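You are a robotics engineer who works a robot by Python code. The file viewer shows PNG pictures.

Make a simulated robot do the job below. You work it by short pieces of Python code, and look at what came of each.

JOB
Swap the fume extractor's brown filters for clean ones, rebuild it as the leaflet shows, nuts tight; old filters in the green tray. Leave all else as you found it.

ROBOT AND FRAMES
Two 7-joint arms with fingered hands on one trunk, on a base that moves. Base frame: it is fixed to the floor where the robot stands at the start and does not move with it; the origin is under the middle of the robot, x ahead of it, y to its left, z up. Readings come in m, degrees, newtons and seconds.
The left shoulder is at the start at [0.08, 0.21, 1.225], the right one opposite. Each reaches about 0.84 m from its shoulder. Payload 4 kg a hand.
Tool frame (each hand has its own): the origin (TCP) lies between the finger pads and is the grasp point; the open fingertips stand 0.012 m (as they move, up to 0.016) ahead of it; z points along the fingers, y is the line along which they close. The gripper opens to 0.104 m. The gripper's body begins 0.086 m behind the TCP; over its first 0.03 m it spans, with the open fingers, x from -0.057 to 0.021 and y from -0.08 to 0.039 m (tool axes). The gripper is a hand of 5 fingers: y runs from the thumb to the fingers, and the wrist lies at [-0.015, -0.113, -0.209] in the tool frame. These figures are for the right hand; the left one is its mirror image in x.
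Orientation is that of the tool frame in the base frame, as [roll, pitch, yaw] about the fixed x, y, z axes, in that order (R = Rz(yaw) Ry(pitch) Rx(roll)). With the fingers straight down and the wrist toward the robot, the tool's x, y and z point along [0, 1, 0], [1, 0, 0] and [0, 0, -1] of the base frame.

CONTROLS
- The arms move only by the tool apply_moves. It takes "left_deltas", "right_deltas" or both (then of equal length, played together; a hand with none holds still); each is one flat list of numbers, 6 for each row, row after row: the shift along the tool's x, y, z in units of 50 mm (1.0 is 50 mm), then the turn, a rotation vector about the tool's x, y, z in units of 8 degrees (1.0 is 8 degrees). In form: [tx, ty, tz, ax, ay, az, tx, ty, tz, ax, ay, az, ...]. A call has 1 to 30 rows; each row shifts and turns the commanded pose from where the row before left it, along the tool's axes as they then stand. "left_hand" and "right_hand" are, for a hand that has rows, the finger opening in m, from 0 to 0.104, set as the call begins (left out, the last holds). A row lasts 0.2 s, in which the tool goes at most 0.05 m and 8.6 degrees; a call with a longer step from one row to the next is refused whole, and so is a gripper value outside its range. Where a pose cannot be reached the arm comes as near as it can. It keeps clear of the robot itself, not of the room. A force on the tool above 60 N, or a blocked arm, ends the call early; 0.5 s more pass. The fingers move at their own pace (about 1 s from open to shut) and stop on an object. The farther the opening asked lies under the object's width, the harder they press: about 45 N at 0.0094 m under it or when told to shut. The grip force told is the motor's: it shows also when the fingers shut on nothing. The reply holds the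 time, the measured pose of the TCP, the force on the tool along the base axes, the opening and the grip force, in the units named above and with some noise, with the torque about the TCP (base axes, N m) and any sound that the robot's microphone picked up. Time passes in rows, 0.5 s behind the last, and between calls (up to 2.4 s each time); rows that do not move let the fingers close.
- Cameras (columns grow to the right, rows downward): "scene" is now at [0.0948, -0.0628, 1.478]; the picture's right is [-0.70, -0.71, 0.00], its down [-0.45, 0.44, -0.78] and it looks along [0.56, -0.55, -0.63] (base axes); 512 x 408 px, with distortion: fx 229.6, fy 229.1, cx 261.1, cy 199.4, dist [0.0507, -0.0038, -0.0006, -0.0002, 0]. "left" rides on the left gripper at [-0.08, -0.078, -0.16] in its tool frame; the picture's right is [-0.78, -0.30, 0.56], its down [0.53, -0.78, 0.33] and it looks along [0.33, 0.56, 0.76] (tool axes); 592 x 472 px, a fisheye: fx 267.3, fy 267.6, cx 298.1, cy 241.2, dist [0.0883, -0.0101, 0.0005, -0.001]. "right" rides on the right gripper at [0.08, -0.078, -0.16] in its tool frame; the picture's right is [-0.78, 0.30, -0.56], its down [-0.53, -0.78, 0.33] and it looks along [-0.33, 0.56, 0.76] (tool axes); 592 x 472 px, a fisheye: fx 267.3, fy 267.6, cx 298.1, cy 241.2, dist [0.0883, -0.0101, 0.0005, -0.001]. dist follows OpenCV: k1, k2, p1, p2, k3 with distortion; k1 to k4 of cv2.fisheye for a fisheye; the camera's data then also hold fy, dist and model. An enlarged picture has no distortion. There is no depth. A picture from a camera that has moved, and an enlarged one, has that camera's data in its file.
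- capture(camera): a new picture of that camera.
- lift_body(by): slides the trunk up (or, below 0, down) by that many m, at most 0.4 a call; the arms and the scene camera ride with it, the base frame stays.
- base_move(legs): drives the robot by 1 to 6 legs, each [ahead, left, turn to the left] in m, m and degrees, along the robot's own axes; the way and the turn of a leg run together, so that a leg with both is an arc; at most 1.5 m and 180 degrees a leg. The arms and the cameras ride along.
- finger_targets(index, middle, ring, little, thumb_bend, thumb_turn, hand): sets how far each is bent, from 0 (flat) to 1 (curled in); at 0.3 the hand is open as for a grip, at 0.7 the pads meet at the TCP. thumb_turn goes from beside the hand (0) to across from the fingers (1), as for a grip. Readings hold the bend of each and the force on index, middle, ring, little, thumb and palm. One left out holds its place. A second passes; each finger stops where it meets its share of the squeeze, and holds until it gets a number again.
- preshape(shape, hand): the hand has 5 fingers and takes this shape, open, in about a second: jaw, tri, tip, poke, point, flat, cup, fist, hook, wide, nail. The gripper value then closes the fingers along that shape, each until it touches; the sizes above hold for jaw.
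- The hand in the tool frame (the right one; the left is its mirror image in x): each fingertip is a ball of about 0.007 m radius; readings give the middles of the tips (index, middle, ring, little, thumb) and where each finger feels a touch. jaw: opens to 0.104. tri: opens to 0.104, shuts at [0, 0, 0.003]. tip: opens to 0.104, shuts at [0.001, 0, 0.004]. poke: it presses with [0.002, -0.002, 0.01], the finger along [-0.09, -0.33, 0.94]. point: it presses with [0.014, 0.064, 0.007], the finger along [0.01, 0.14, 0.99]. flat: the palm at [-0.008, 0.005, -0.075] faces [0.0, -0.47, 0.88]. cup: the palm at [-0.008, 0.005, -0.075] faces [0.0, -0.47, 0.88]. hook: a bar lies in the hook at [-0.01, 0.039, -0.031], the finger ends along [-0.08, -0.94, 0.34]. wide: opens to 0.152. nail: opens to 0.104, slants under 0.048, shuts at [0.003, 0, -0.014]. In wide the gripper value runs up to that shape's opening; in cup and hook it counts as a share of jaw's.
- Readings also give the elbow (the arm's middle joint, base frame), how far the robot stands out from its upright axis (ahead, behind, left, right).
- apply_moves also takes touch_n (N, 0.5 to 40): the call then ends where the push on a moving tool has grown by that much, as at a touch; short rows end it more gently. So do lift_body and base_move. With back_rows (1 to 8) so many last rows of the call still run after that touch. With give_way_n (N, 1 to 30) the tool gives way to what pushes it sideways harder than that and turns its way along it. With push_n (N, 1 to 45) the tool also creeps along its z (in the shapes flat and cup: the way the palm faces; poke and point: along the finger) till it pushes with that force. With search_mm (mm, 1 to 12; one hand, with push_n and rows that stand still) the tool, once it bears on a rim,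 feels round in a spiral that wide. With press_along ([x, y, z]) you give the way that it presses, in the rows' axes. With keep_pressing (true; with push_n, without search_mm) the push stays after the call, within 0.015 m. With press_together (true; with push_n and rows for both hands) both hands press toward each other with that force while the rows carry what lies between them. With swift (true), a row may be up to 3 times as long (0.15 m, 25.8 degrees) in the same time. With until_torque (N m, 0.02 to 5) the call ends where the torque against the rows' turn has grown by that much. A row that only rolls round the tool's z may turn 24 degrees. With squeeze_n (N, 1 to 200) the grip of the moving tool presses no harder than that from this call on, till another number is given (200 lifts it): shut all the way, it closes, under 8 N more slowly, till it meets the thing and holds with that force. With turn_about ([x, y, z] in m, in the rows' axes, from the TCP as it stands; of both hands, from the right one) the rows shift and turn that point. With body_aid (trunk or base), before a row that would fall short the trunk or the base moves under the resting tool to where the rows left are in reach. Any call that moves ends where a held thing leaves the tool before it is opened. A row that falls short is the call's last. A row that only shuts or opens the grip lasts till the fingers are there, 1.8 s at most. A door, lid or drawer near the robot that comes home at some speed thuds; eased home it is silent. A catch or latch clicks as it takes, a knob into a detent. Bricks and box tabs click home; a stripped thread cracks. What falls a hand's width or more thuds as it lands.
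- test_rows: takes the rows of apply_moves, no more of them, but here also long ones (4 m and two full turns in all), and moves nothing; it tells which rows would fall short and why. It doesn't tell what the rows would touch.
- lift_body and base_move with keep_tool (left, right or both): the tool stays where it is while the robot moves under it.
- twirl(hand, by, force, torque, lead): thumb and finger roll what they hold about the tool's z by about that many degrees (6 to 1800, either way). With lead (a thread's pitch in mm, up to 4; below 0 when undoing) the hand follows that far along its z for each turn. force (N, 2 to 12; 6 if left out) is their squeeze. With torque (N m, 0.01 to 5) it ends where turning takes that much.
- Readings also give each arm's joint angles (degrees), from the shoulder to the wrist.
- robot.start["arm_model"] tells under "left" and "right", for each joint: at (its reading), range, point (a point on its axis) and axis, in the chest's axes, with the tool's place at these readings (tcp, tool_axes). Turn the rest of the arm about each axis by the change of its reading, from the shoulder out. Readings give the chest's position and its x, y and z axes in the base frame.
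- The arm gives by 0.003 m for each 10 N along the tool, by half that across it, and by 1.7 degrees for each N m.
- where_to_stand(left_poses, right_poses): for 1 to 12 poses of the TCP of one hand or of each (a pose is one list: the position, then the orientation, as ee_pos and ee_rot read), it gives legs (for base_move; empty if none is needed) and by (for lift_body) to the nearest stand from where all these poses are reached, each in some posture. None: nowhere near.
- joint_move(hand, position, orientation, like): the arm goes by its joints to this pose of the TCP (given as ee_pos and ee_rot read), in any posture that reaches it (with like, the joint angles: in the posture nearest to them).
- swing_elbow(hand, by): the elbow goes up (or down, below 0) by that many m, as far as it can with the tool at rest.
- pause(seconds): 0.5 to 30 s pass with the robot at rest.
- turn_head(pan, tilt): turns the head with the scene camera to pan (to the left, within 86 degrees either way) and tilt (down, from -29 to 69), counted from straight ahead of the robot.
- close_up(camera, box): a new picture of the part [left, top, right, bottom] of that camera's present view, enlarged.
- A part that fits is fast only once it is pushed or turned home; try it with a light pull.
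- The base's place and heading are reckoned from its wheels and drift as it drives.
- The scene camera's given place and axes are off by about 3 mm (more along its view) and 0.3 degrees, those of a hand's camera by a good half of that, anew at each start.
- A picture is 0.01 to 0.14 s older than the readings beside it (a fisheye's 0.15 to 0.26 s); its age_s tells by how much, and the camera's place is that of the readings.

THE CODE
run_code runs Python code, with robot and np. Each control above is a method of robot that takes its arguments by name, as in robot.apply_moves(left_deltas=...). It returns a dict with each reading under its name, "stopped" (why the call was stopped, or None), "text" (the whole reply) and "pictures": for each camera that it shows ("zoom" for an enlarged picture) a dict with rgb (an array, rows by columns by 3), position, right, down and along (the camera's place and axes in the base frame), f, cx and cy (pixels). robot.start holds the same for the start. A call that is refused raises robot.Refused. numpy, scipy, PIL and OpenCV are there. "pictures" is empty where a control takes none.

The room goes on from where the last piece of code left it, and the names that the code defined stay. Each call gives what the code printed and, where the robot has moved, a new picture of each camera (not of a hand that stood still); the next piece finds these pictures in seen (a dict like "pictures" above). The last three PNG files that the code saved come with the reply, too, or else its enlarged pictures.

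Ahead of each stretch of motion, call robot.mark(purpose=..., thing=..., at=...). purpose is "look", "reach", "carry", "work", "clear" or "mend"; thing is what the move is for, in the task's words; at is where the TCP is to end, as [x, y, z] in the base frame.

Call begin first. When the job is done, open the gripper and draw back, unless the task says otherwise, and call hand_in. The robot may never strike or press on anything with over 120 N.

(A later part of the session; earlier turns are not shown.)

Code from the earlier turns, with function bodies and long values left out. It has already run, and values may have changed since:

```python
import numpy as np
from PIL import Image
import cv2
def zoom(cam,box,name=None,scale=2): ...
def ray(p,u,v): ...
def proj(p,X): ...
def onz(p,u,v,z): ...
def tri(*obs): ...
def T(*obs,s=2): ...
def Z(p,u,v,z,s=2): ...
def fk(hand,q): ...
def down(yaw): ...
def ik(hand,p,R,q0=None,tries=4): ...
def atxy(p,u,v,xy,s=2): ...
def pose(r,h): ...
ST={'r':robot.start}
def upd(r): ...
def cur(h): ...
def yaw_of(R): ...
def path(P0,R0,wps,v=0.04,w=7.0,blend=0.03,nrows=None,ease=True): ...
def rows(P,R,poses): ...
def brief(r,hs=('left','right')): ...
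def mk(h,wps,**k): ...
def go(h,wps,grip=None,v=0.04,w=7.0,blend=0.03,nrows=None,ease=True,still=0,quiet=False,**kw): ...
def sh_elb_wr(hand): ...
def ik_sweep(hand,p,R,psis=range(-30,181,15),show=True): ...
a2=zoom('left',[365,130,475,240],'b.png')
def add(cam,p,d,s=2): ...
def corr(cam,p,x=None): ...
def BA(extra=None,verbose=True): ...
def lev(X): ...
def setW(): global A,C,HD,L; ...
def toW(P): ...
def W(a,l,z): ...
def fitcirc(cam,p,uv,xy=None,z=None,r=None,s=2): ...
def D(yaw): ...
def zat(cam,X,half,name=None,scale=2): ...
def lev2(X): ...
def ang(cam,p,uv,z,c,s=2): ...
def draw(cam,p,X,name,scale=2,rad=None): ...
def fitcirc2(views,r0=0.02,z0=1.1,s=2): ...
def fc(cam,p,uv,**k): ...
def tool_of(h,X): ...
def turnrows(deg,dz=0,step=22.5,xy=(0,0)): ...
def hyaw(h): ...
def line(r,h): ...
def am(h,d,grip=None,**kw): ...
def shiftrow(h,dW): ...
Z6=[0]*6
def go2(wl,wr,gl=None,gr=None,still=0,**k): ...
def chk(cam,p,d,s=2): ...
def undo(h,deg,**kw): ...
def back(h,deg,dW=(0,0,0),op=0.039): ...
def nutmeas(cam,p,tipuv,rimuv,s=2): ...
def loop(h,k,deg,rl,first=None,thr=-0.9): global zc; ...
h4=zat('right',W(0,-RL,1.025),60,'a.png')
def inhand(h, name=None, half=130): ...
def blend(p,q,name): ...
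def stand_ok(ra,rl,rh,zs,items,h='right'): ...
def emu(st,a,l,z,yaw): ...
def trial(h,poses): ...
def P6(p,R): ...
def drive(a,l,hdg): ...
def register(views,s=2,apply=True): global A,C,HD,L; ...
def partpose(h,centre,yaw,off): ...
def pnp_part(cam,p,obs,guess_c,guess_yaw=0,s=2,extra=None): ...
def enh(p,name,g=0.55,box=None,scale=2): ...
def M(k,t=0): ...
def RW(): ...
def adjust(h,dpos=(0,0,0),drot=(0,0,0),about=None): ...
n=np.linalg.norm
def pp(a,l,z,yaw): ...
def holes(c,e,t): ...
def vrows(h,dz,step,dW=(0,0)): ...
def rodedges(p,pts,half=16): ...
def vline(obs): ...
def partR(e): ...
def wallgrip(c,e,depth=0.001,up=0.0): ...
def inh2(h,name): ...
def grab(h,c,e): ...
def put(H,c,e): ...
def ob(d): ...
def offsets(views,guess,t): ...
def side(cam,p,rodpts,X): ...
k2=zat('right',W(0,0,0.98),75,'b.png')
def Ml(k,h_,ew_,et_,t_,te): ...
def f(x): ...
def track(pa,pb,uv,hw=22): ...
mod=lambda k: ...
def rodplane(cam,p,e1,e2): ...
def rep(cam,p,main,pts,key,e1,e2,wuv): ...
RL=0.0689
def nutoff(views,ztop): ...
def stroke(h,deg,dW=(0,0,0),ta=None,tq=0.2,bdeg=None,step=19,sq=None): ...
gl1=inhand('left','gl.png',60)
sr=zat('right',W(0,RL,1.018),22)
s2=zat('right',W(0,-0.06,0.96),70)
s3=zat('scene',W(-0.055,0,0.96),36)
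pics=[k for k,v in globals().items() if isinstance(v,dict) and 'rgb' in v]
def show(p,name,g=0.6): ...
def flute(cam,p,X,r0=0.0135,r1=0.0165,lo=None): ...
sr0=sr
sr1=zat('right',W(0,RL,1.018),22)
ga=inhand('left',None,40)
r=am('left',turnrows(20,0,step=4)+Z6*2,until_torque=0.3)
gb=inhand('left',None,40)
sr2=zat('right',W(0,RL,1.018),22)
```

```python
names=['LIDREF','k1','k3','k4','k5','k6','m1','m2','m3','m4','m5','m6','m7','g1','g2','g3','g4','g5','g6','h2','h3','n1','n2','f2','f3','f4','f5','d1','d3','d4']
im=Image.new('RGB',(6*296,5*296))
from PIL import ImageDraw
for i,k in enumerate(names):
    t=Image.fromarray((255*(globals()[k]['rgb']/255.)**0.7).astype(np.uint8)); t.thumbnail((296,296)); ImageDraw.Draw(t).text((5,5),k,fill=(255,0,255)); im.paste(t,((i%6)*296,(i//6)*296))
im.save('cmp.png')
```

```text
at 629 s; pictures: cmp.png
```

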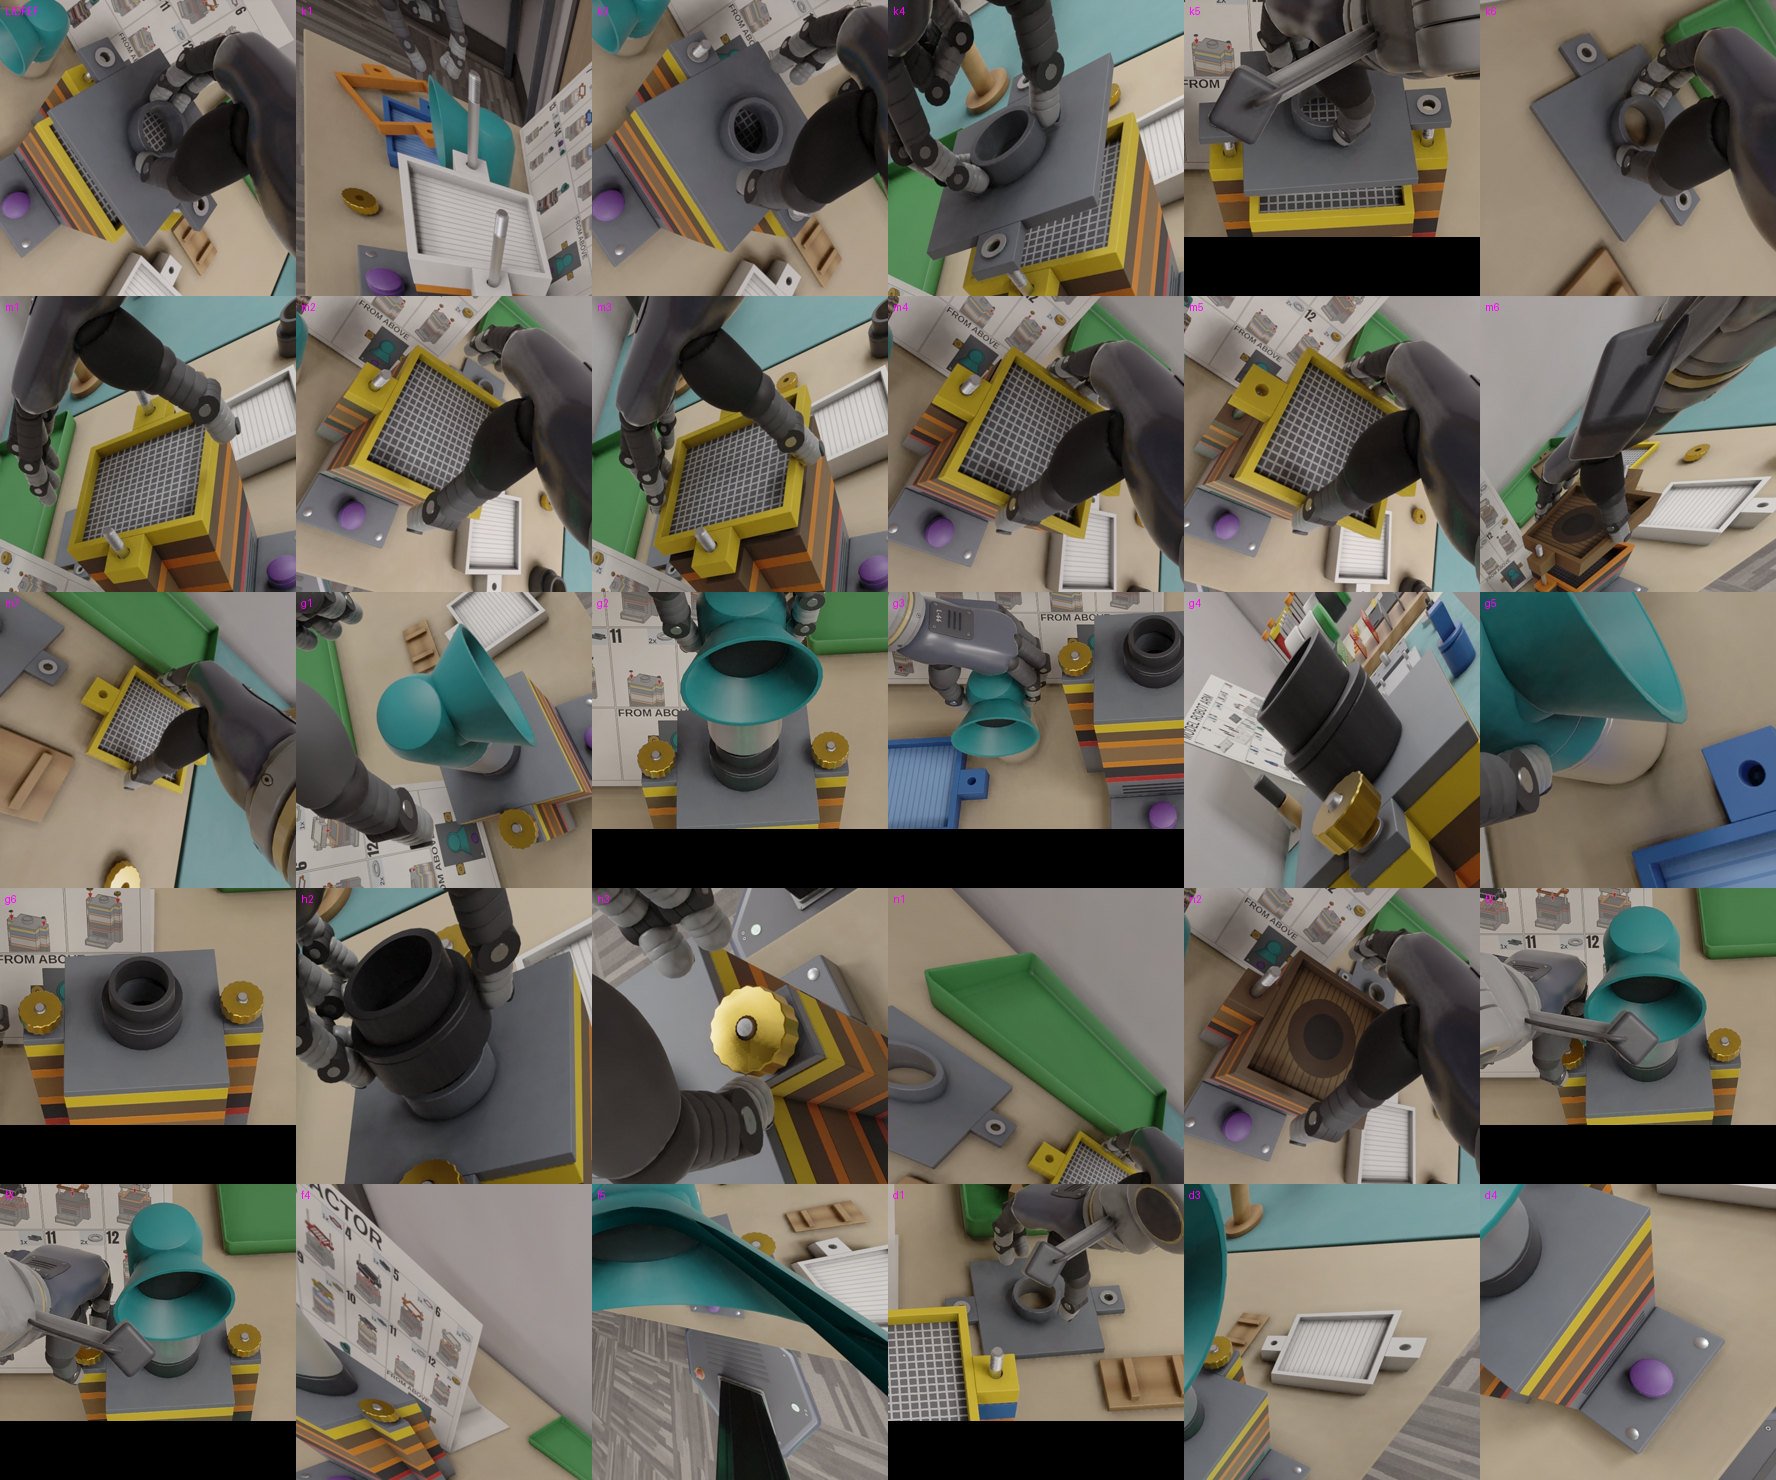

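```python
def nutphase(cam,p,xy,ztop,show=None):
    """phase (deg, mod 20) of the flutes from the nut's top outline"""
    q=corr(cam,p); im=p['rgb'].astype(np.float32)
    th=np.radians(np.arange(0,360,1.0)); rr=np.arange(0.0125,0.0175,0.00005)
    X=np.array([[W(xy[0]+r_*np.cos(t),xy[1]+r_*np.sin(t),ztop) for t in th] for r_ in rr]).reshape(-1,3)
    uv=proj(q,X).reshape(len(rr),len(th),2).astype(np.float32)
    return cv2.remap(im,uv[...,0],uv[...,1],cv2.INTER_LINEAR).astype(np.uint8)
def sidepic():
    return zat('right',W(0,RL,1.018),22)
seq=[sidepic()]
r=am('left',shiftrow('left',(-0.0008,-0.0015,0.0004))*2+Z6,0.0,squeeze_n=36); print(r['left_fingertips'])
seq.append(sidepic())
for k in range(2):
    t0=r['left_ft_torque'][2]
    r=am('left',turnrows(8,0,step=4)+Z6*2,until_torque=max(0.05,round(0.45-t0,2))); print(r['left_fingertips'])
    seq.append(sidepic())
    if r['stopped']: break
gb=inhand('left',None,40); enh(gb,'gb.png',0.6)
Image.fromarray(np.vstack([cv2.resize((255*(p['rgb'][120:440,130:450]/255.)**0.6).astype(np.uint8),(640,640),interpolation=cv2.INTER_CUBIC)[100:520] for p in seq])).save('cmp.png')
```

```text
630.0 W [-0.     0.071  1.022] yaw -34.7 F [3.9, 5.7, -0.3] Tz 0.11 w 0.0152 ff [21.9, 26.2, 0.0, 0.1, 31.9, 0.0] 
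[[-0.0124, 0.0171, 0.004], [0.0119, 0.0109, 0.0029], [0.025, -0.0052, -0.0656], [0.0375, -0.0059, -0.0709], [0.0006, -0.0186, 0.0016]]
630.9 W [0.0002 0.0708 1.0221] yaw -42.9 F [3.1, 5.5, 0.4] Tz 0.05 w 0.0153 ff [22.1, 21.2, 0.0, 0.0, 32.3, 0.0] 
[[-0.0095, 0.0178, 0.0039], [0.0147, 0.0091, 0.0024], [0.025, -0.0052, -0.0656], [0.0375, -0.0059, -0.0709], [-0.0017, -0.0182, 0.0019]]
632.2 W [0.0099 0.0653 1.0238] yaw -50.8 F [18.8, -12.3, -0.3] Tz 0.07 w 0.007 ff [16.3, 0.0, 0.1, 0.1, 0.1, 0.1] 
[[-0.0055, 0.01, 0.0029], [0.0086, 0.0092, 0.0023], [0.025, -0.0052, -0.0656], [0.0375, -0.0059, -0.0709], [0.0087, 0.0066, -0.0055]]
at 632 s; pictures: scene, right, left, gb.png, cmp.png
```

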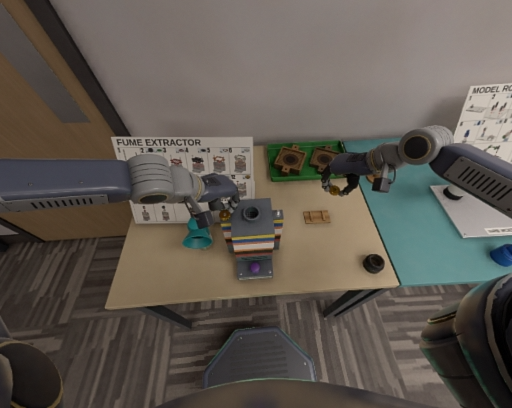

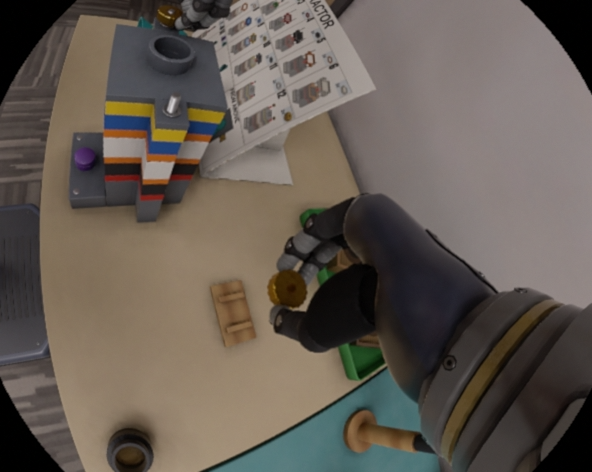

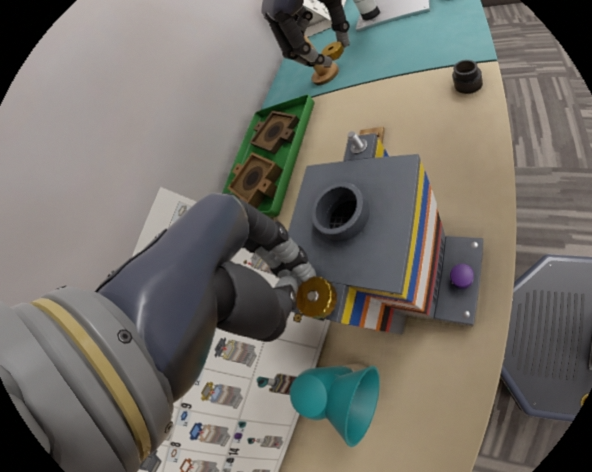

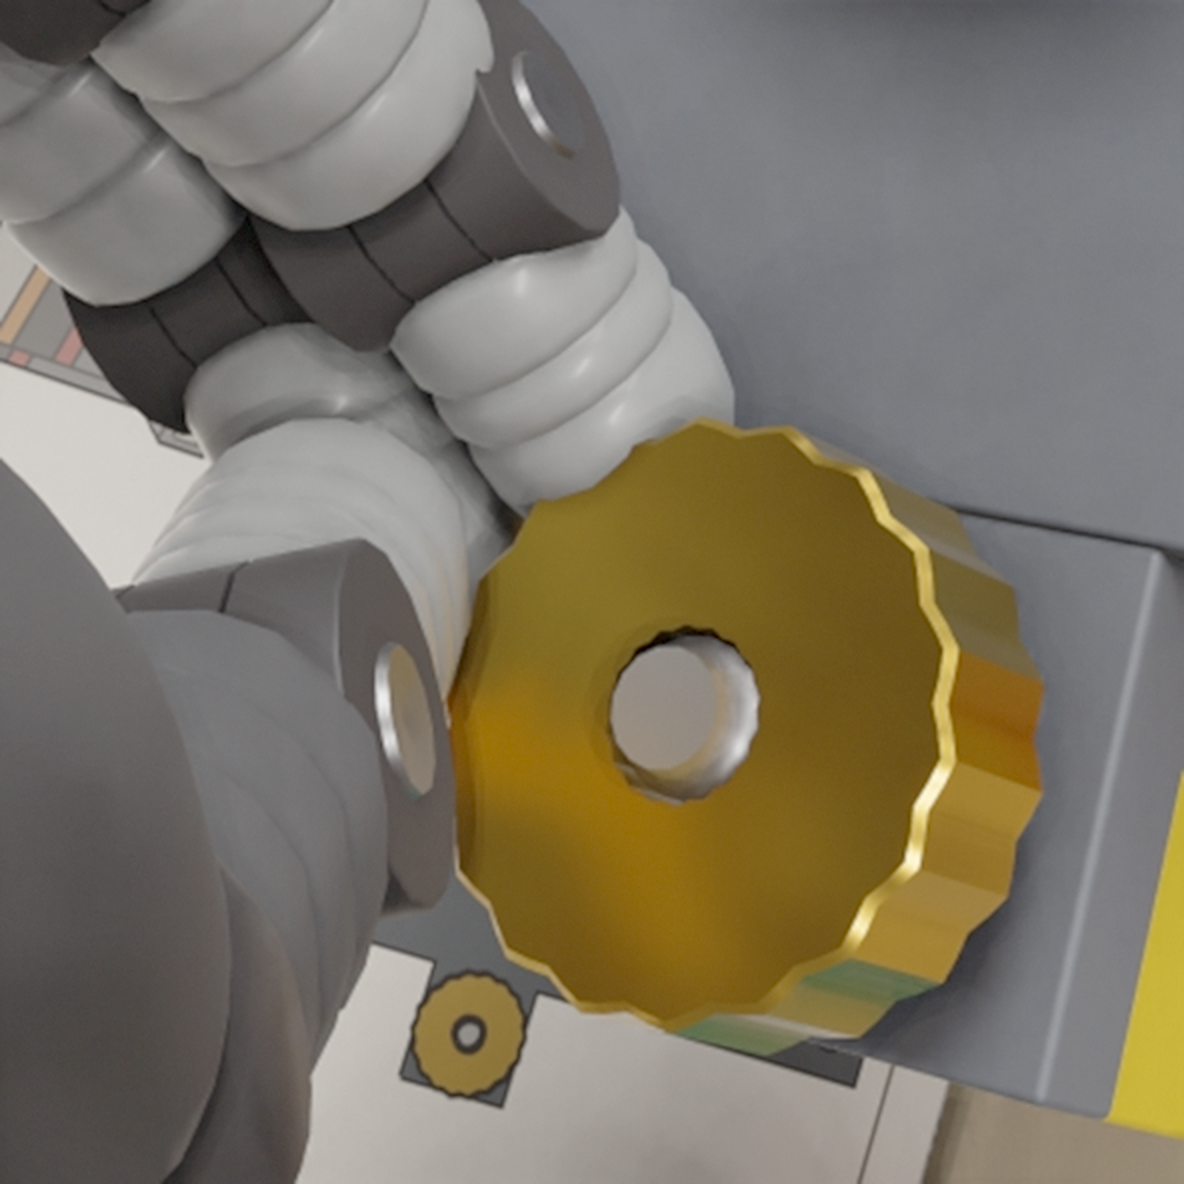

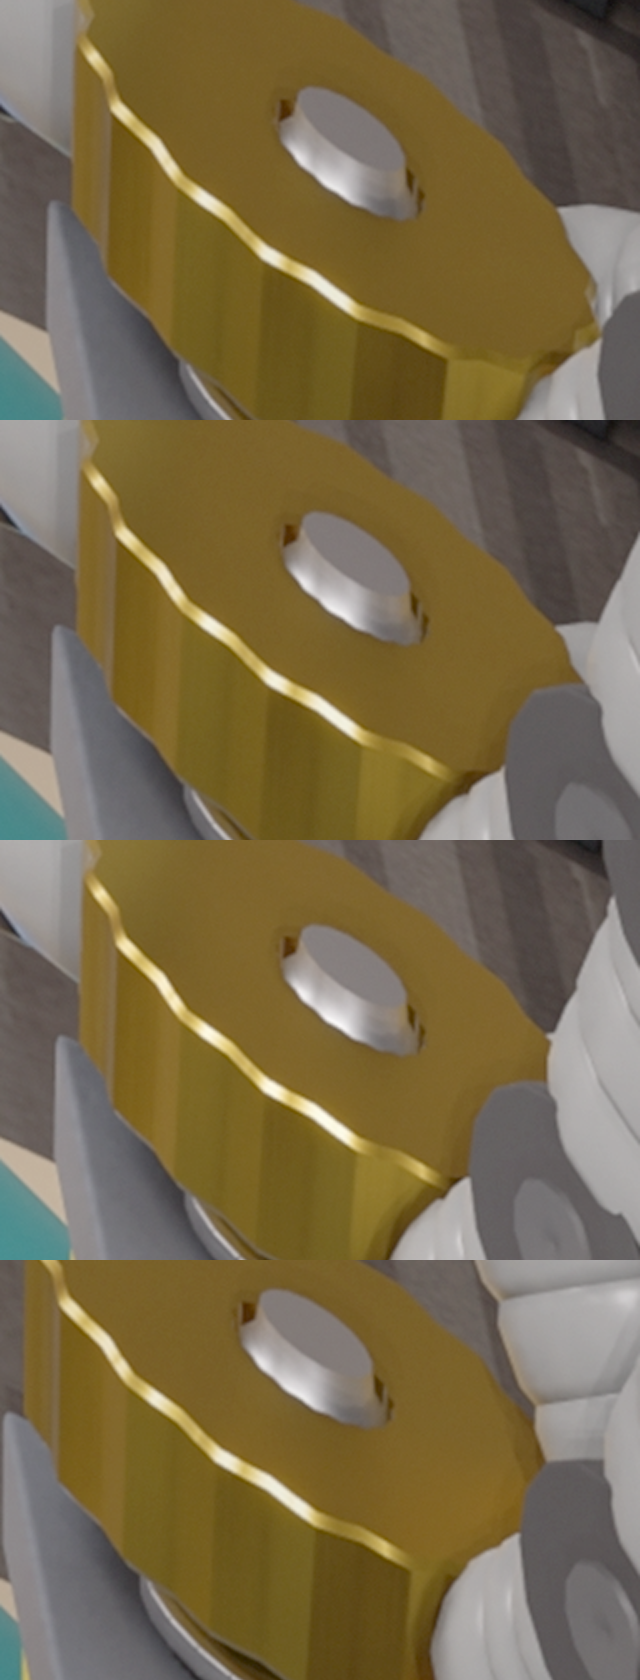

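```python
P,R=cur('left')
robot.mark(purpose='mend',thing='left brass nut',at=[float(x) for x in W(0.012,0.066,1.045)])
r=am('left',shiftrow('left',(0.007,-0.002,0.0005))+shiftrow('left',(0.006,-0.001,0.003))+shiftrow('left',(0.0,0.0,0.009))*2+Z6,squeeze_n=14)
r=am('left',shiftrow('left',(-0.004,0.001,0.0))*3,0.042)
brief(r)
sr=zat('right',W(0,RL,1.018),22); enh(sr,'sr.png',0.6)
s3b=zat('scene',W(-0.055,0,0.93),50); enh(s3b,'s3.png',0.7)
ga=zat('left',W(0,RL,1.02),40); enh(ga,'ga.png',0.6)
```

```text
633.5 W [0.0122 0.0627 1.036 ] yaw -51.0 F [-0.1, 1.1, -0.3] Tz -0.04 w 0.0001 ff [0.0, 0.0, 0.1, 0.0, 0.1, 0.1] ['stopped in row 5 (left hand): the held thing left the tool; the commanded pose is now the measured one']
635.2 W [-0.0021  0.0648  1.0368] yaw -51.0 F [-0.1, -0.5, -0.9] Tz -0.02 w 0.0414 ff [0.0, 0.0, 0.1, 0.1, 0.0, 0.0] 
t 635.2 stopped: None
  left pos [ 0.5717 -0.5178  1.0368] ('W', array([-0.0021,  0.0648,  1.0368])) rot [179.8, 0.0, 20.7] F [-0.1, -0.5, -0.9] T [-0.01, 0.02, -0.02] w 0.0414 g 0.0 ff [0.0, 0.0, 0.1, 0.1, 0.0, 0.0] q [41.7, 99.7, -109.2, 113.7, 72.1, -34.2, 30.3]
  right pos [ 0.5378 -0.8186  1.0196] ('W', array([ 0.0601, -0.2315,  1.0196])) rot [180.0, 0.3, 121.9] F [0.0, -0.1, -0.2] T [0.0, 0.0, -0.06] w 0.0225 g 9.8 ff [5.5, 6.0, 0.0, 0.0, 9.4, 0.1] q [71.6, 80.3, -96.0, 97.9, 95.7, -51.4, -28.0]
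  note: left joints allow a turn about the tool's z of: [0.0, -140.0]
at 635 s; pictures: scene, right, left, sr.png, s3.png, ga.png
```

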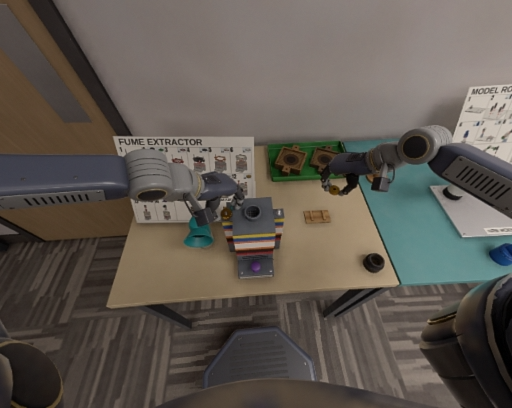

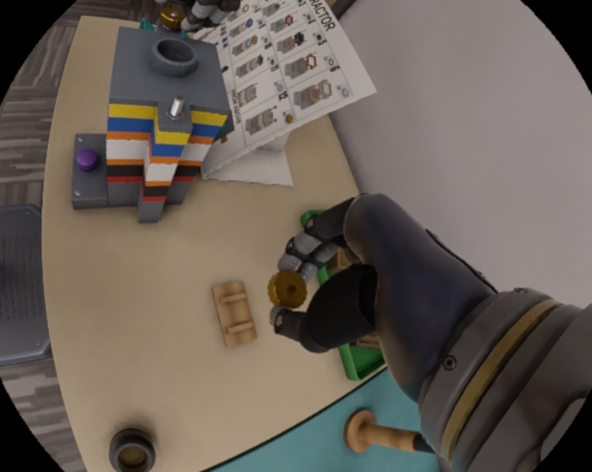

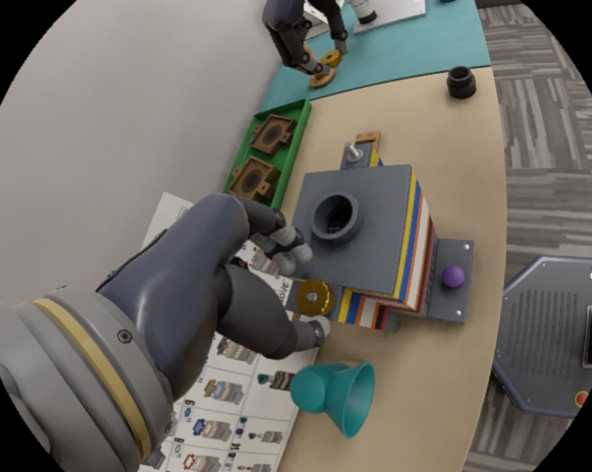

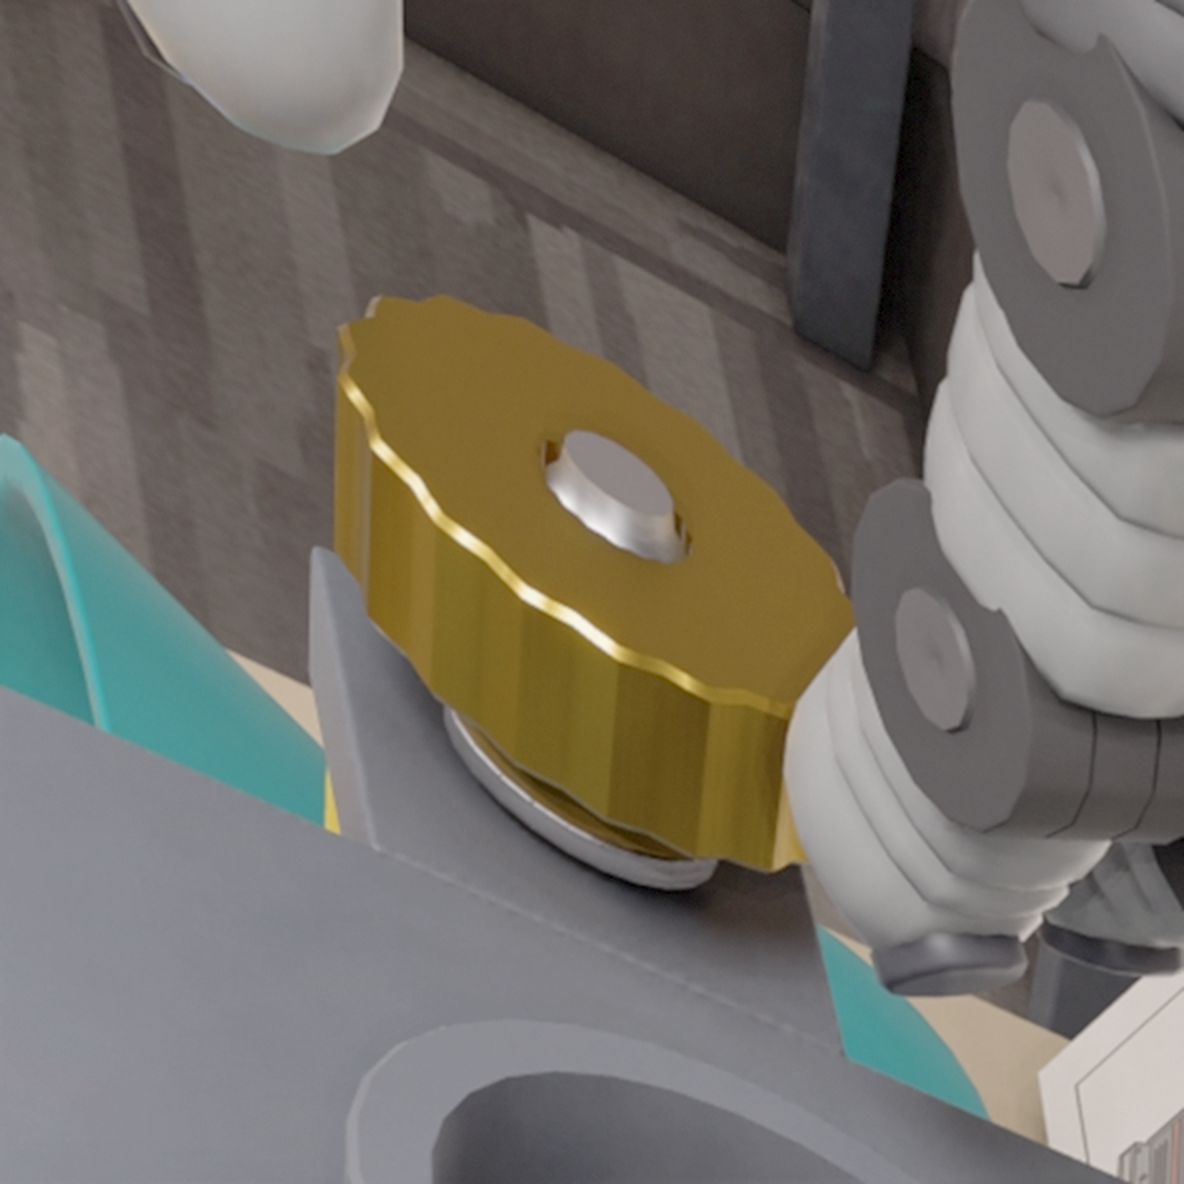

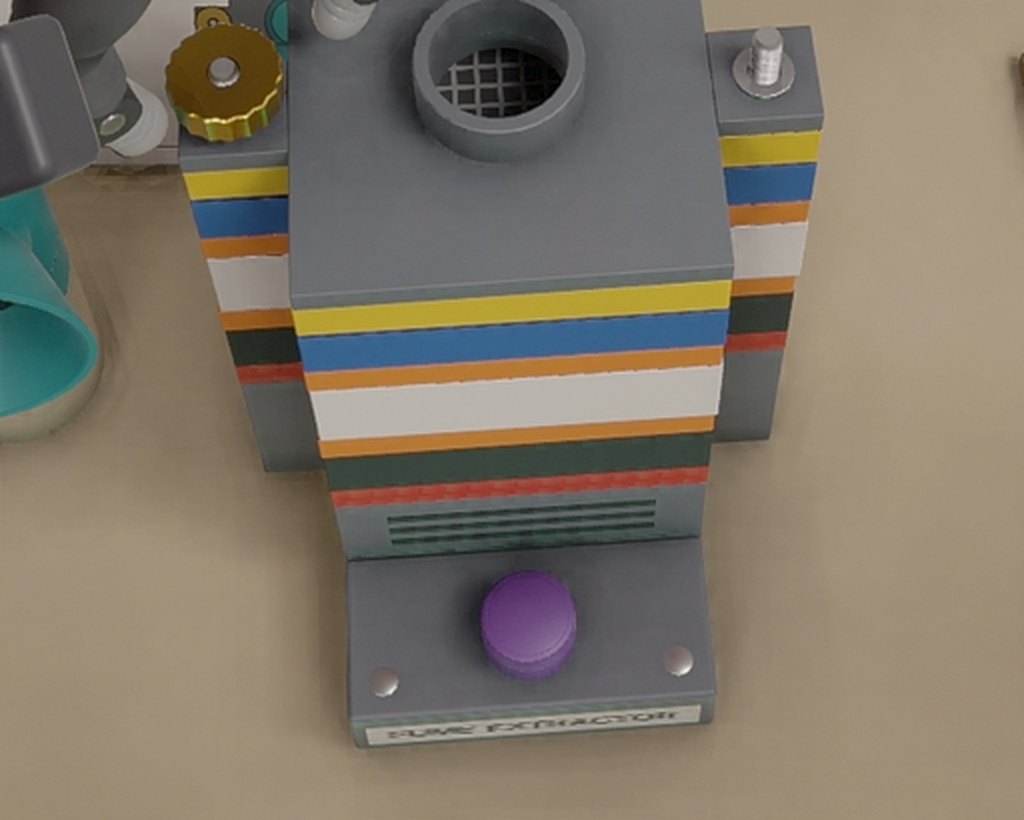

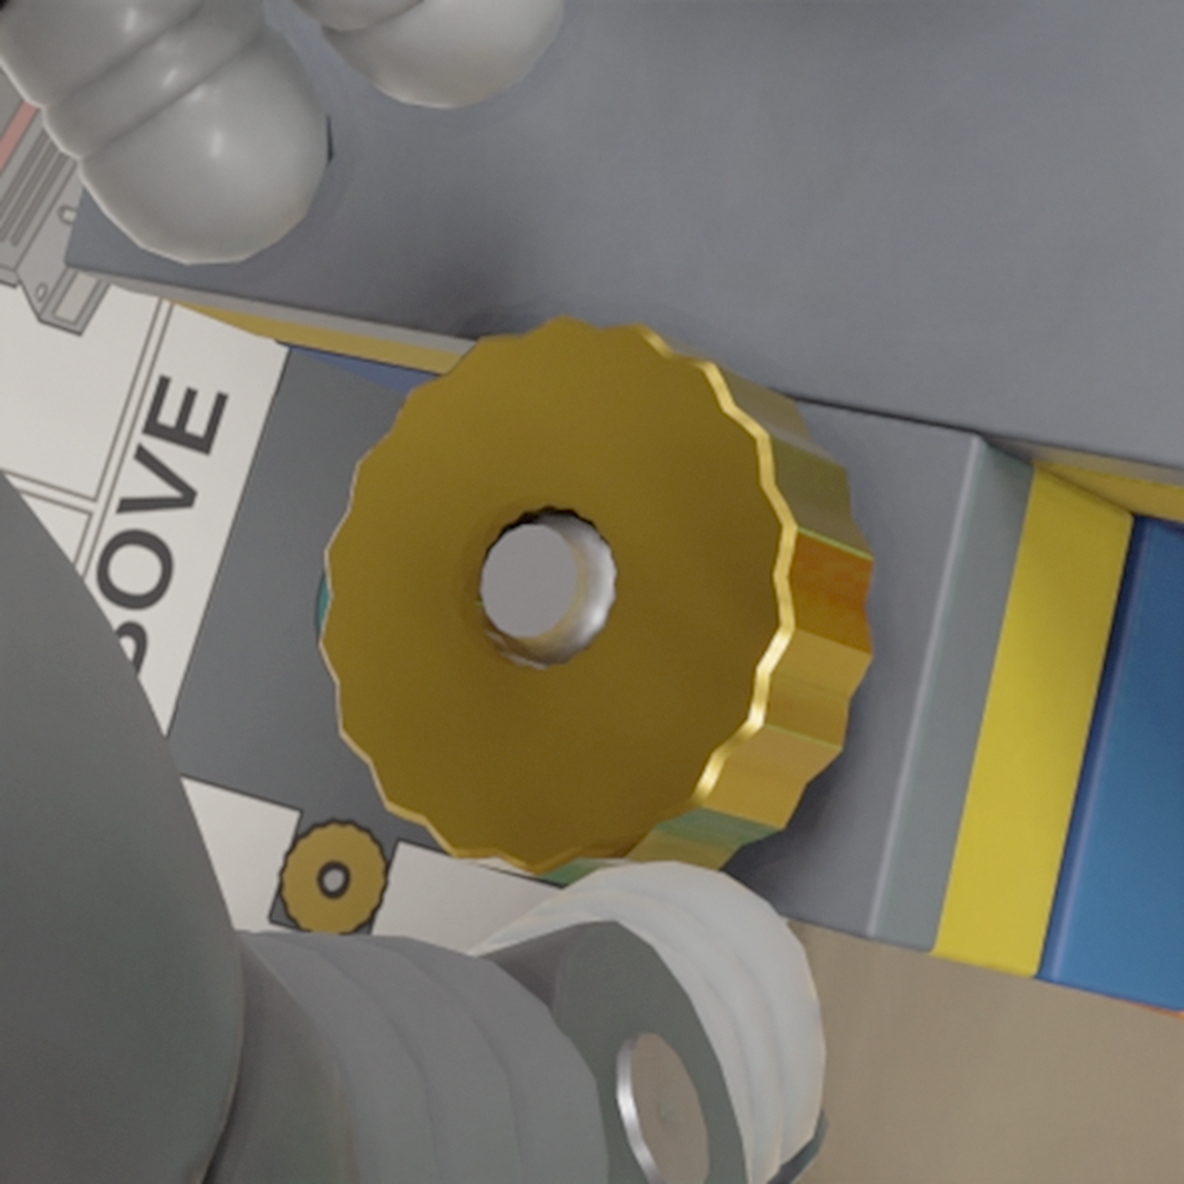

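```python
Pl,Rl=cur('left'); Pr,Rr=cur('right')
wl=[(Pl+[0,0,0.012],Rl),(W(0.03,0.13,1.05),D(-50)),(W(0.06,0.195,1.035),D(-50))]
wr=[(W(0.03,-0.19,1.055),D(110)),(W(0.003,-0.075,1.066),D(176)),(W(0.0015,-0.0672,1.044),D(178))]
robot.mark(purpose='carry',thing='right brass nut',at=[float(x) for x in W(0,-RL,1.028)])
r=go2(wl,wr,v=0.035,w=8.3,blend=0.03,still=1)
gr1=inhand('right','gr.png',60)
sl=zat('left',W(0,-RL,1.033),22); enh(sl,'sl.png',0.6)
ss=zat('scene',W(0,-RL,1.03),20); enh(ss,'ss.png',0.6)
```

```text
t 640.2 stopped: None
  left pos [ 0.6737 -0.4125  1.0342] ('W', array([0.0617, 0.1968, 1.0342])) rot [179.9, 0.2, 21.6] F [-0.2, 0.4, -0.2] T [-0.02, -0.04, 0.02] w 0.0414 g 0.0 ff [0.0, 0.0, 0.0, 0.1, 0.1, 0.1] q [59.9, 92.4, -102.6, 99.4, 101.7, -41.1, -18.4]
  right pos [ 0.5321 -0.6444  1.044 ] ('W', array([ 0.    , -0.0678,  1.044 ])) rot [179.8, 0.1, -110.2] F [0.4, 0.4, -1.3] T [-0.01, 0.0, -0.02] w 0.023 g 9.7 ff [4.2, 5.2, 0.0, 0.0, 8.4, 0.0] q [17.3, 88.5, -96.5, 68.0, 121.3, -104.9, -123.8]
  note: left joints allow a turn about the tool's z of: [160.0, -10.0] | right joints allow a turn about the tool's z of: [110.0, -60.0]
at 640 s; pictures: scene, right, left, gr.png, sl.png, ss.png
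```

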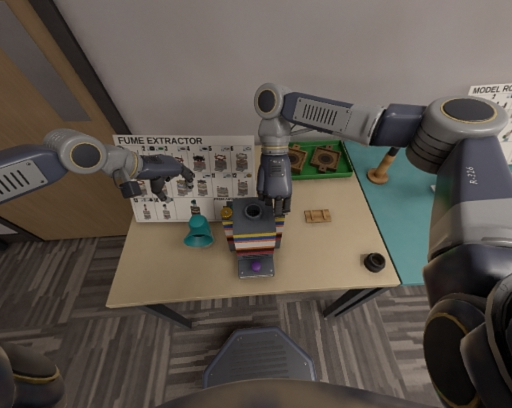

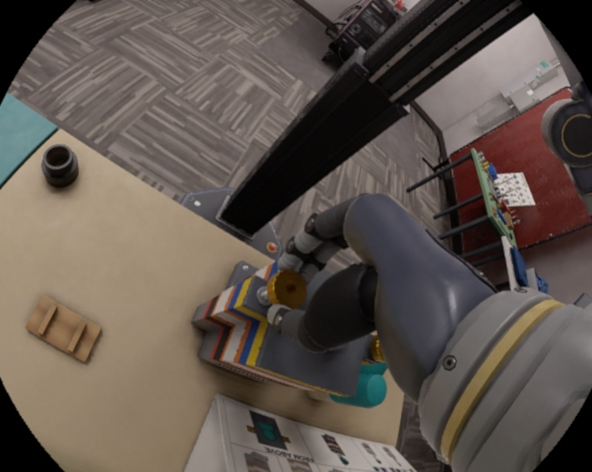

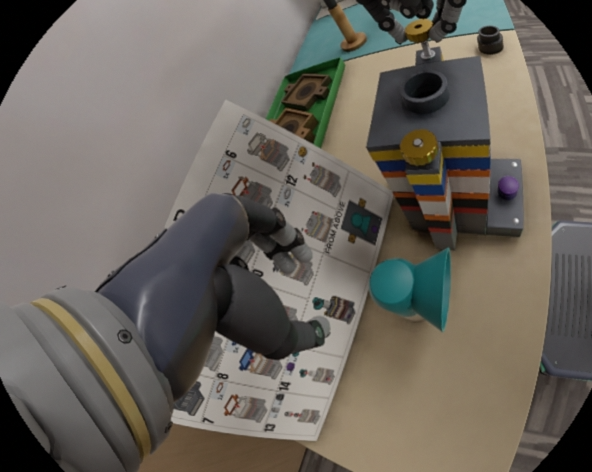

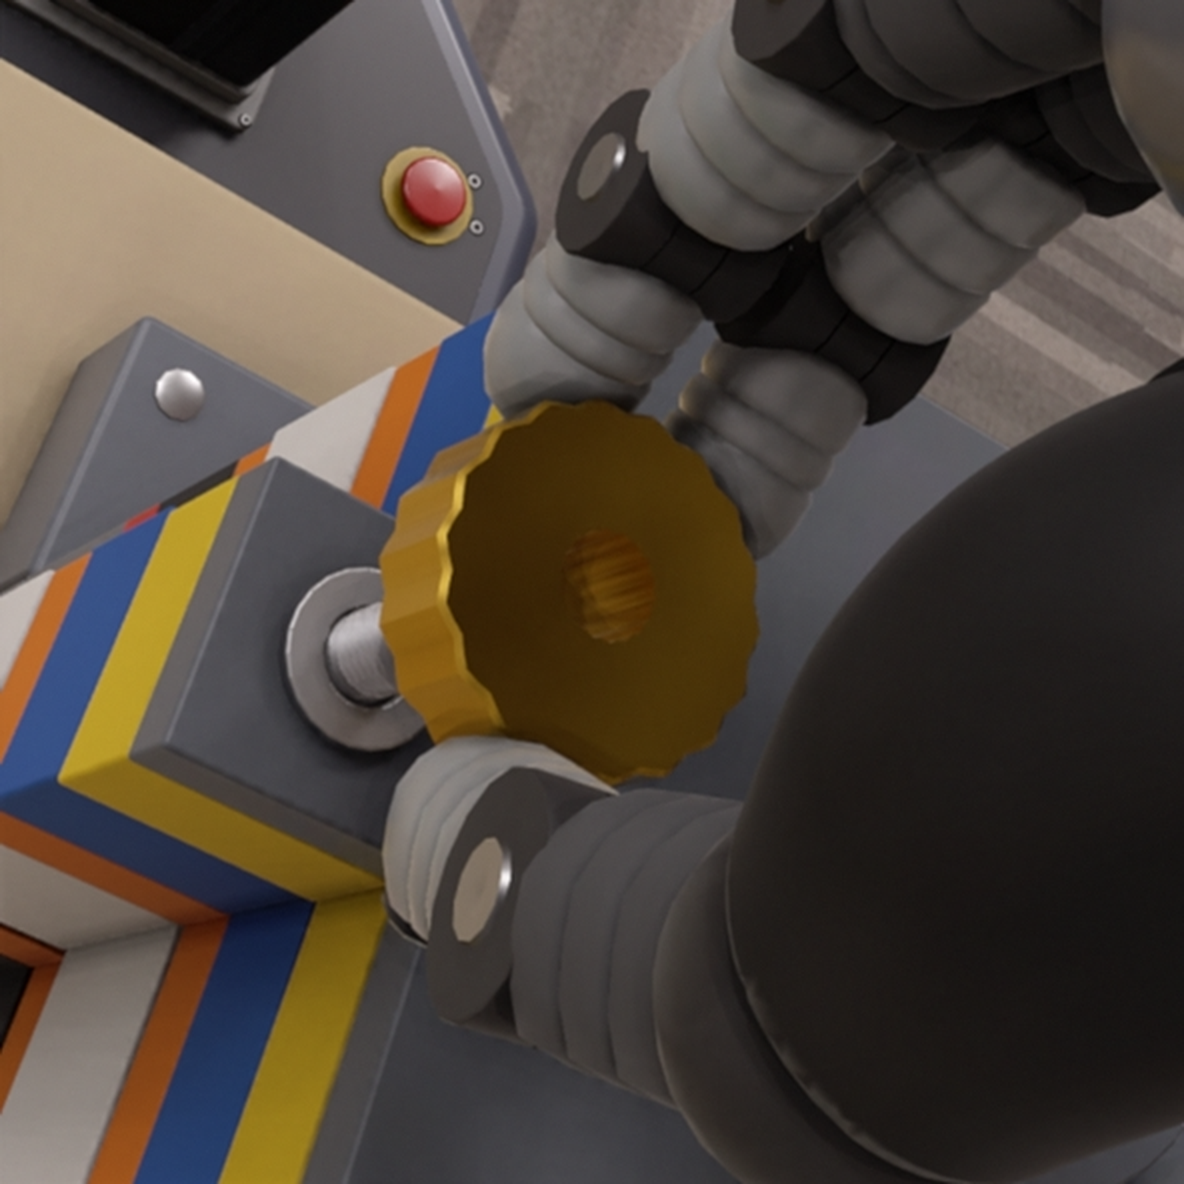

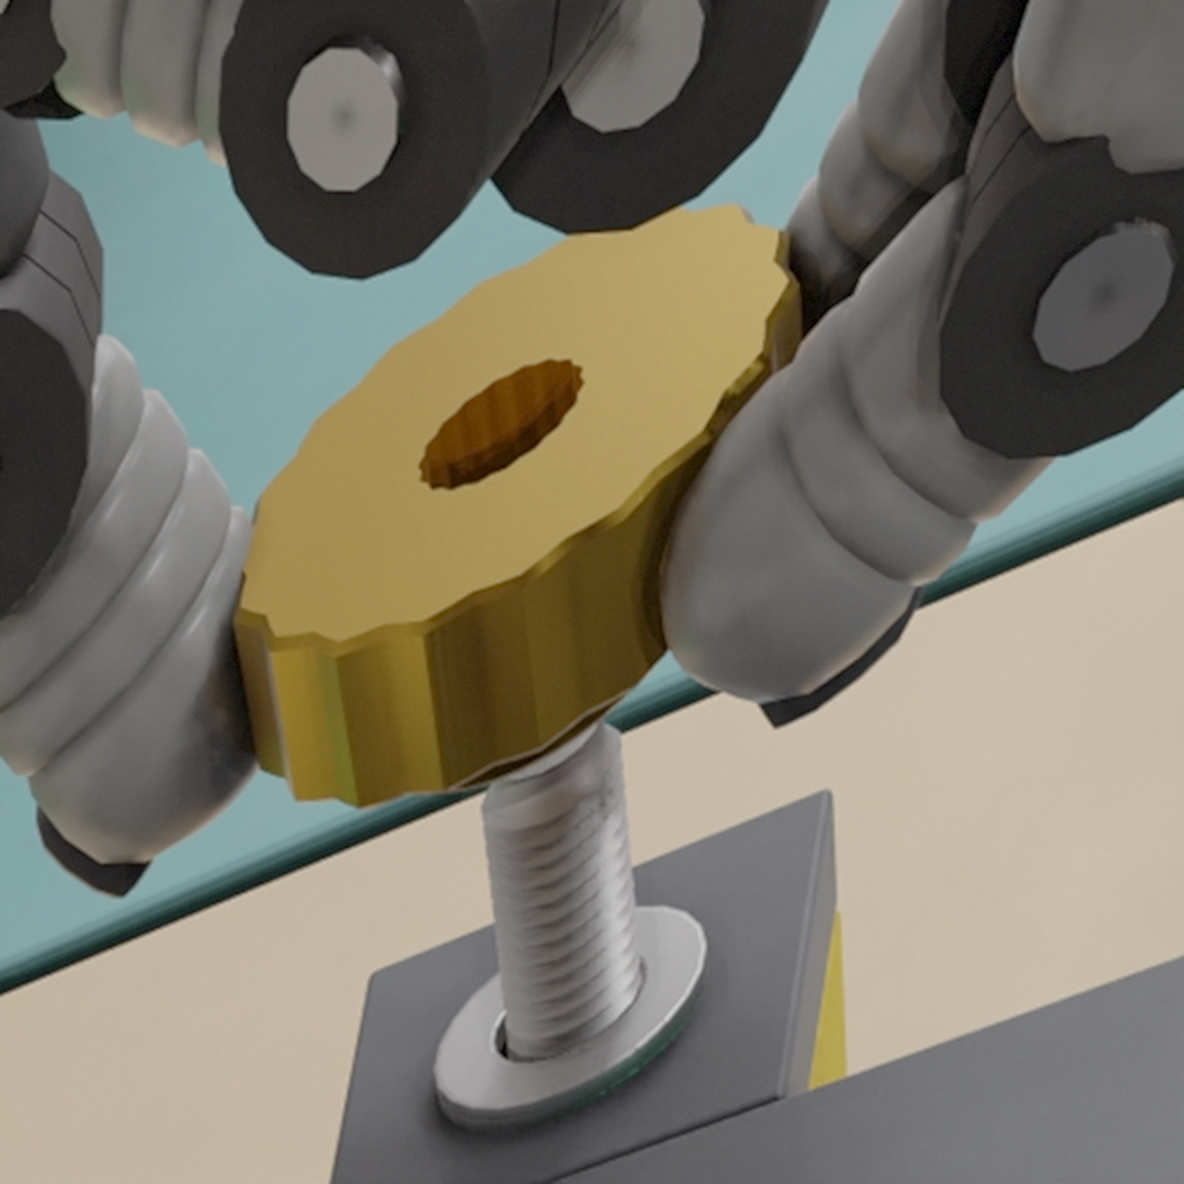

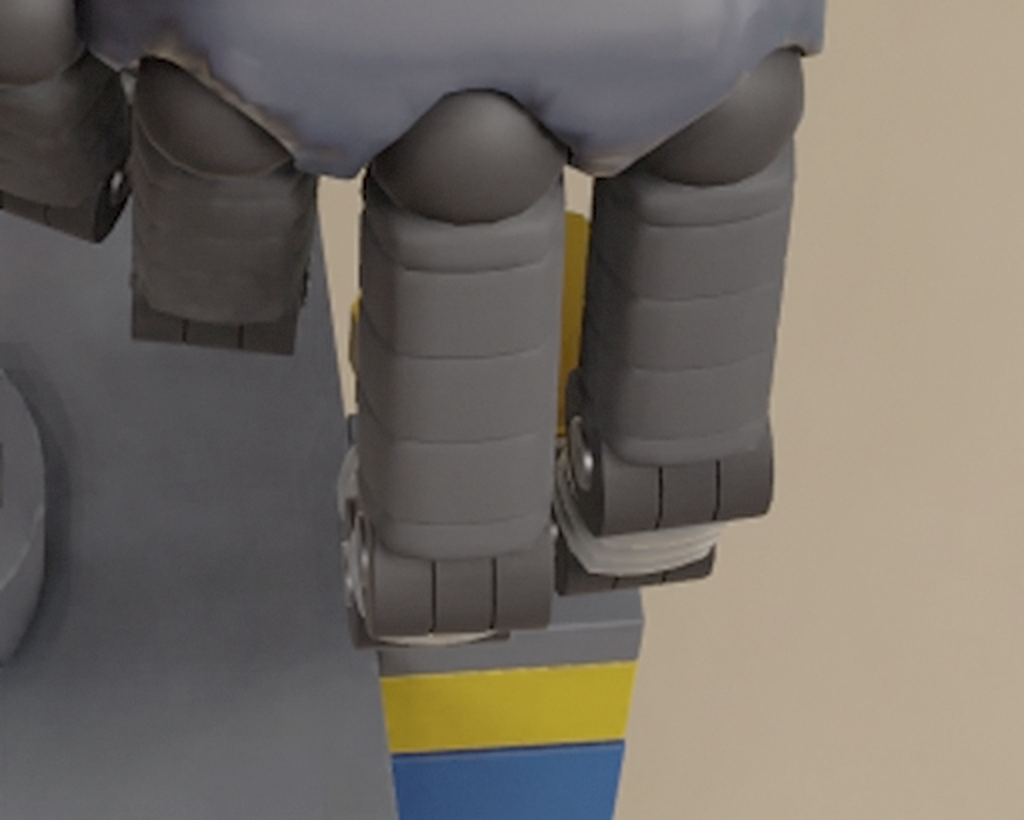

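```python
dx=nutoff([('right',gr1,(610,586),[(355,610),(380,603)],[(374,703),(398,696)]),('left',sl,(501,424),[(483,810),(507,1030)],[(622,745),(641,960)])],1.046)
if n(dx)<0.004:
    d=shiftrow('right',(dx[0]*0.6,dx[1]*0.6,-0.001))+shiftrow('right',(dx[0]*0.4,dx[1]*0.4,-0.001))+vrows('right',-0.003,0.001)+vrows('right',-0.014,0.002)
    r=am('right',d,touch_n=2.5)
    gr1=inhand('right','gr.png',60)
    sl=zat('left',W(0,-RL,1.028),22); enh(sl,'sl.png',0.6)
```

```text
right n [0.72 0.69] rod-nut -1.48 nut [ 0.0009 -0.0715  1.046 ]
left n [-0.98 -0.18] rod-nut 0.78 nut [ 0.0014 -0.0705  1.046 ]
move [-0.5  -1.62] res [-0.  0.]
643.5 W [ 0.0008 -0.0686  1.0275] yaw 178.0 F [0.1, 0.6, 0.0] Tz 0.01 w 0.0214 ff [5.9, 7.6, 0.1, 0.0, 12.6, 0.0] ["stopped in row 12 (right hand): the force on the tool changed by as much as was asked; the commanded pose now lies on the row's line, as far along as the tool got"]
at 643 s; pictures: scene, right, gr.png, sl.png
```

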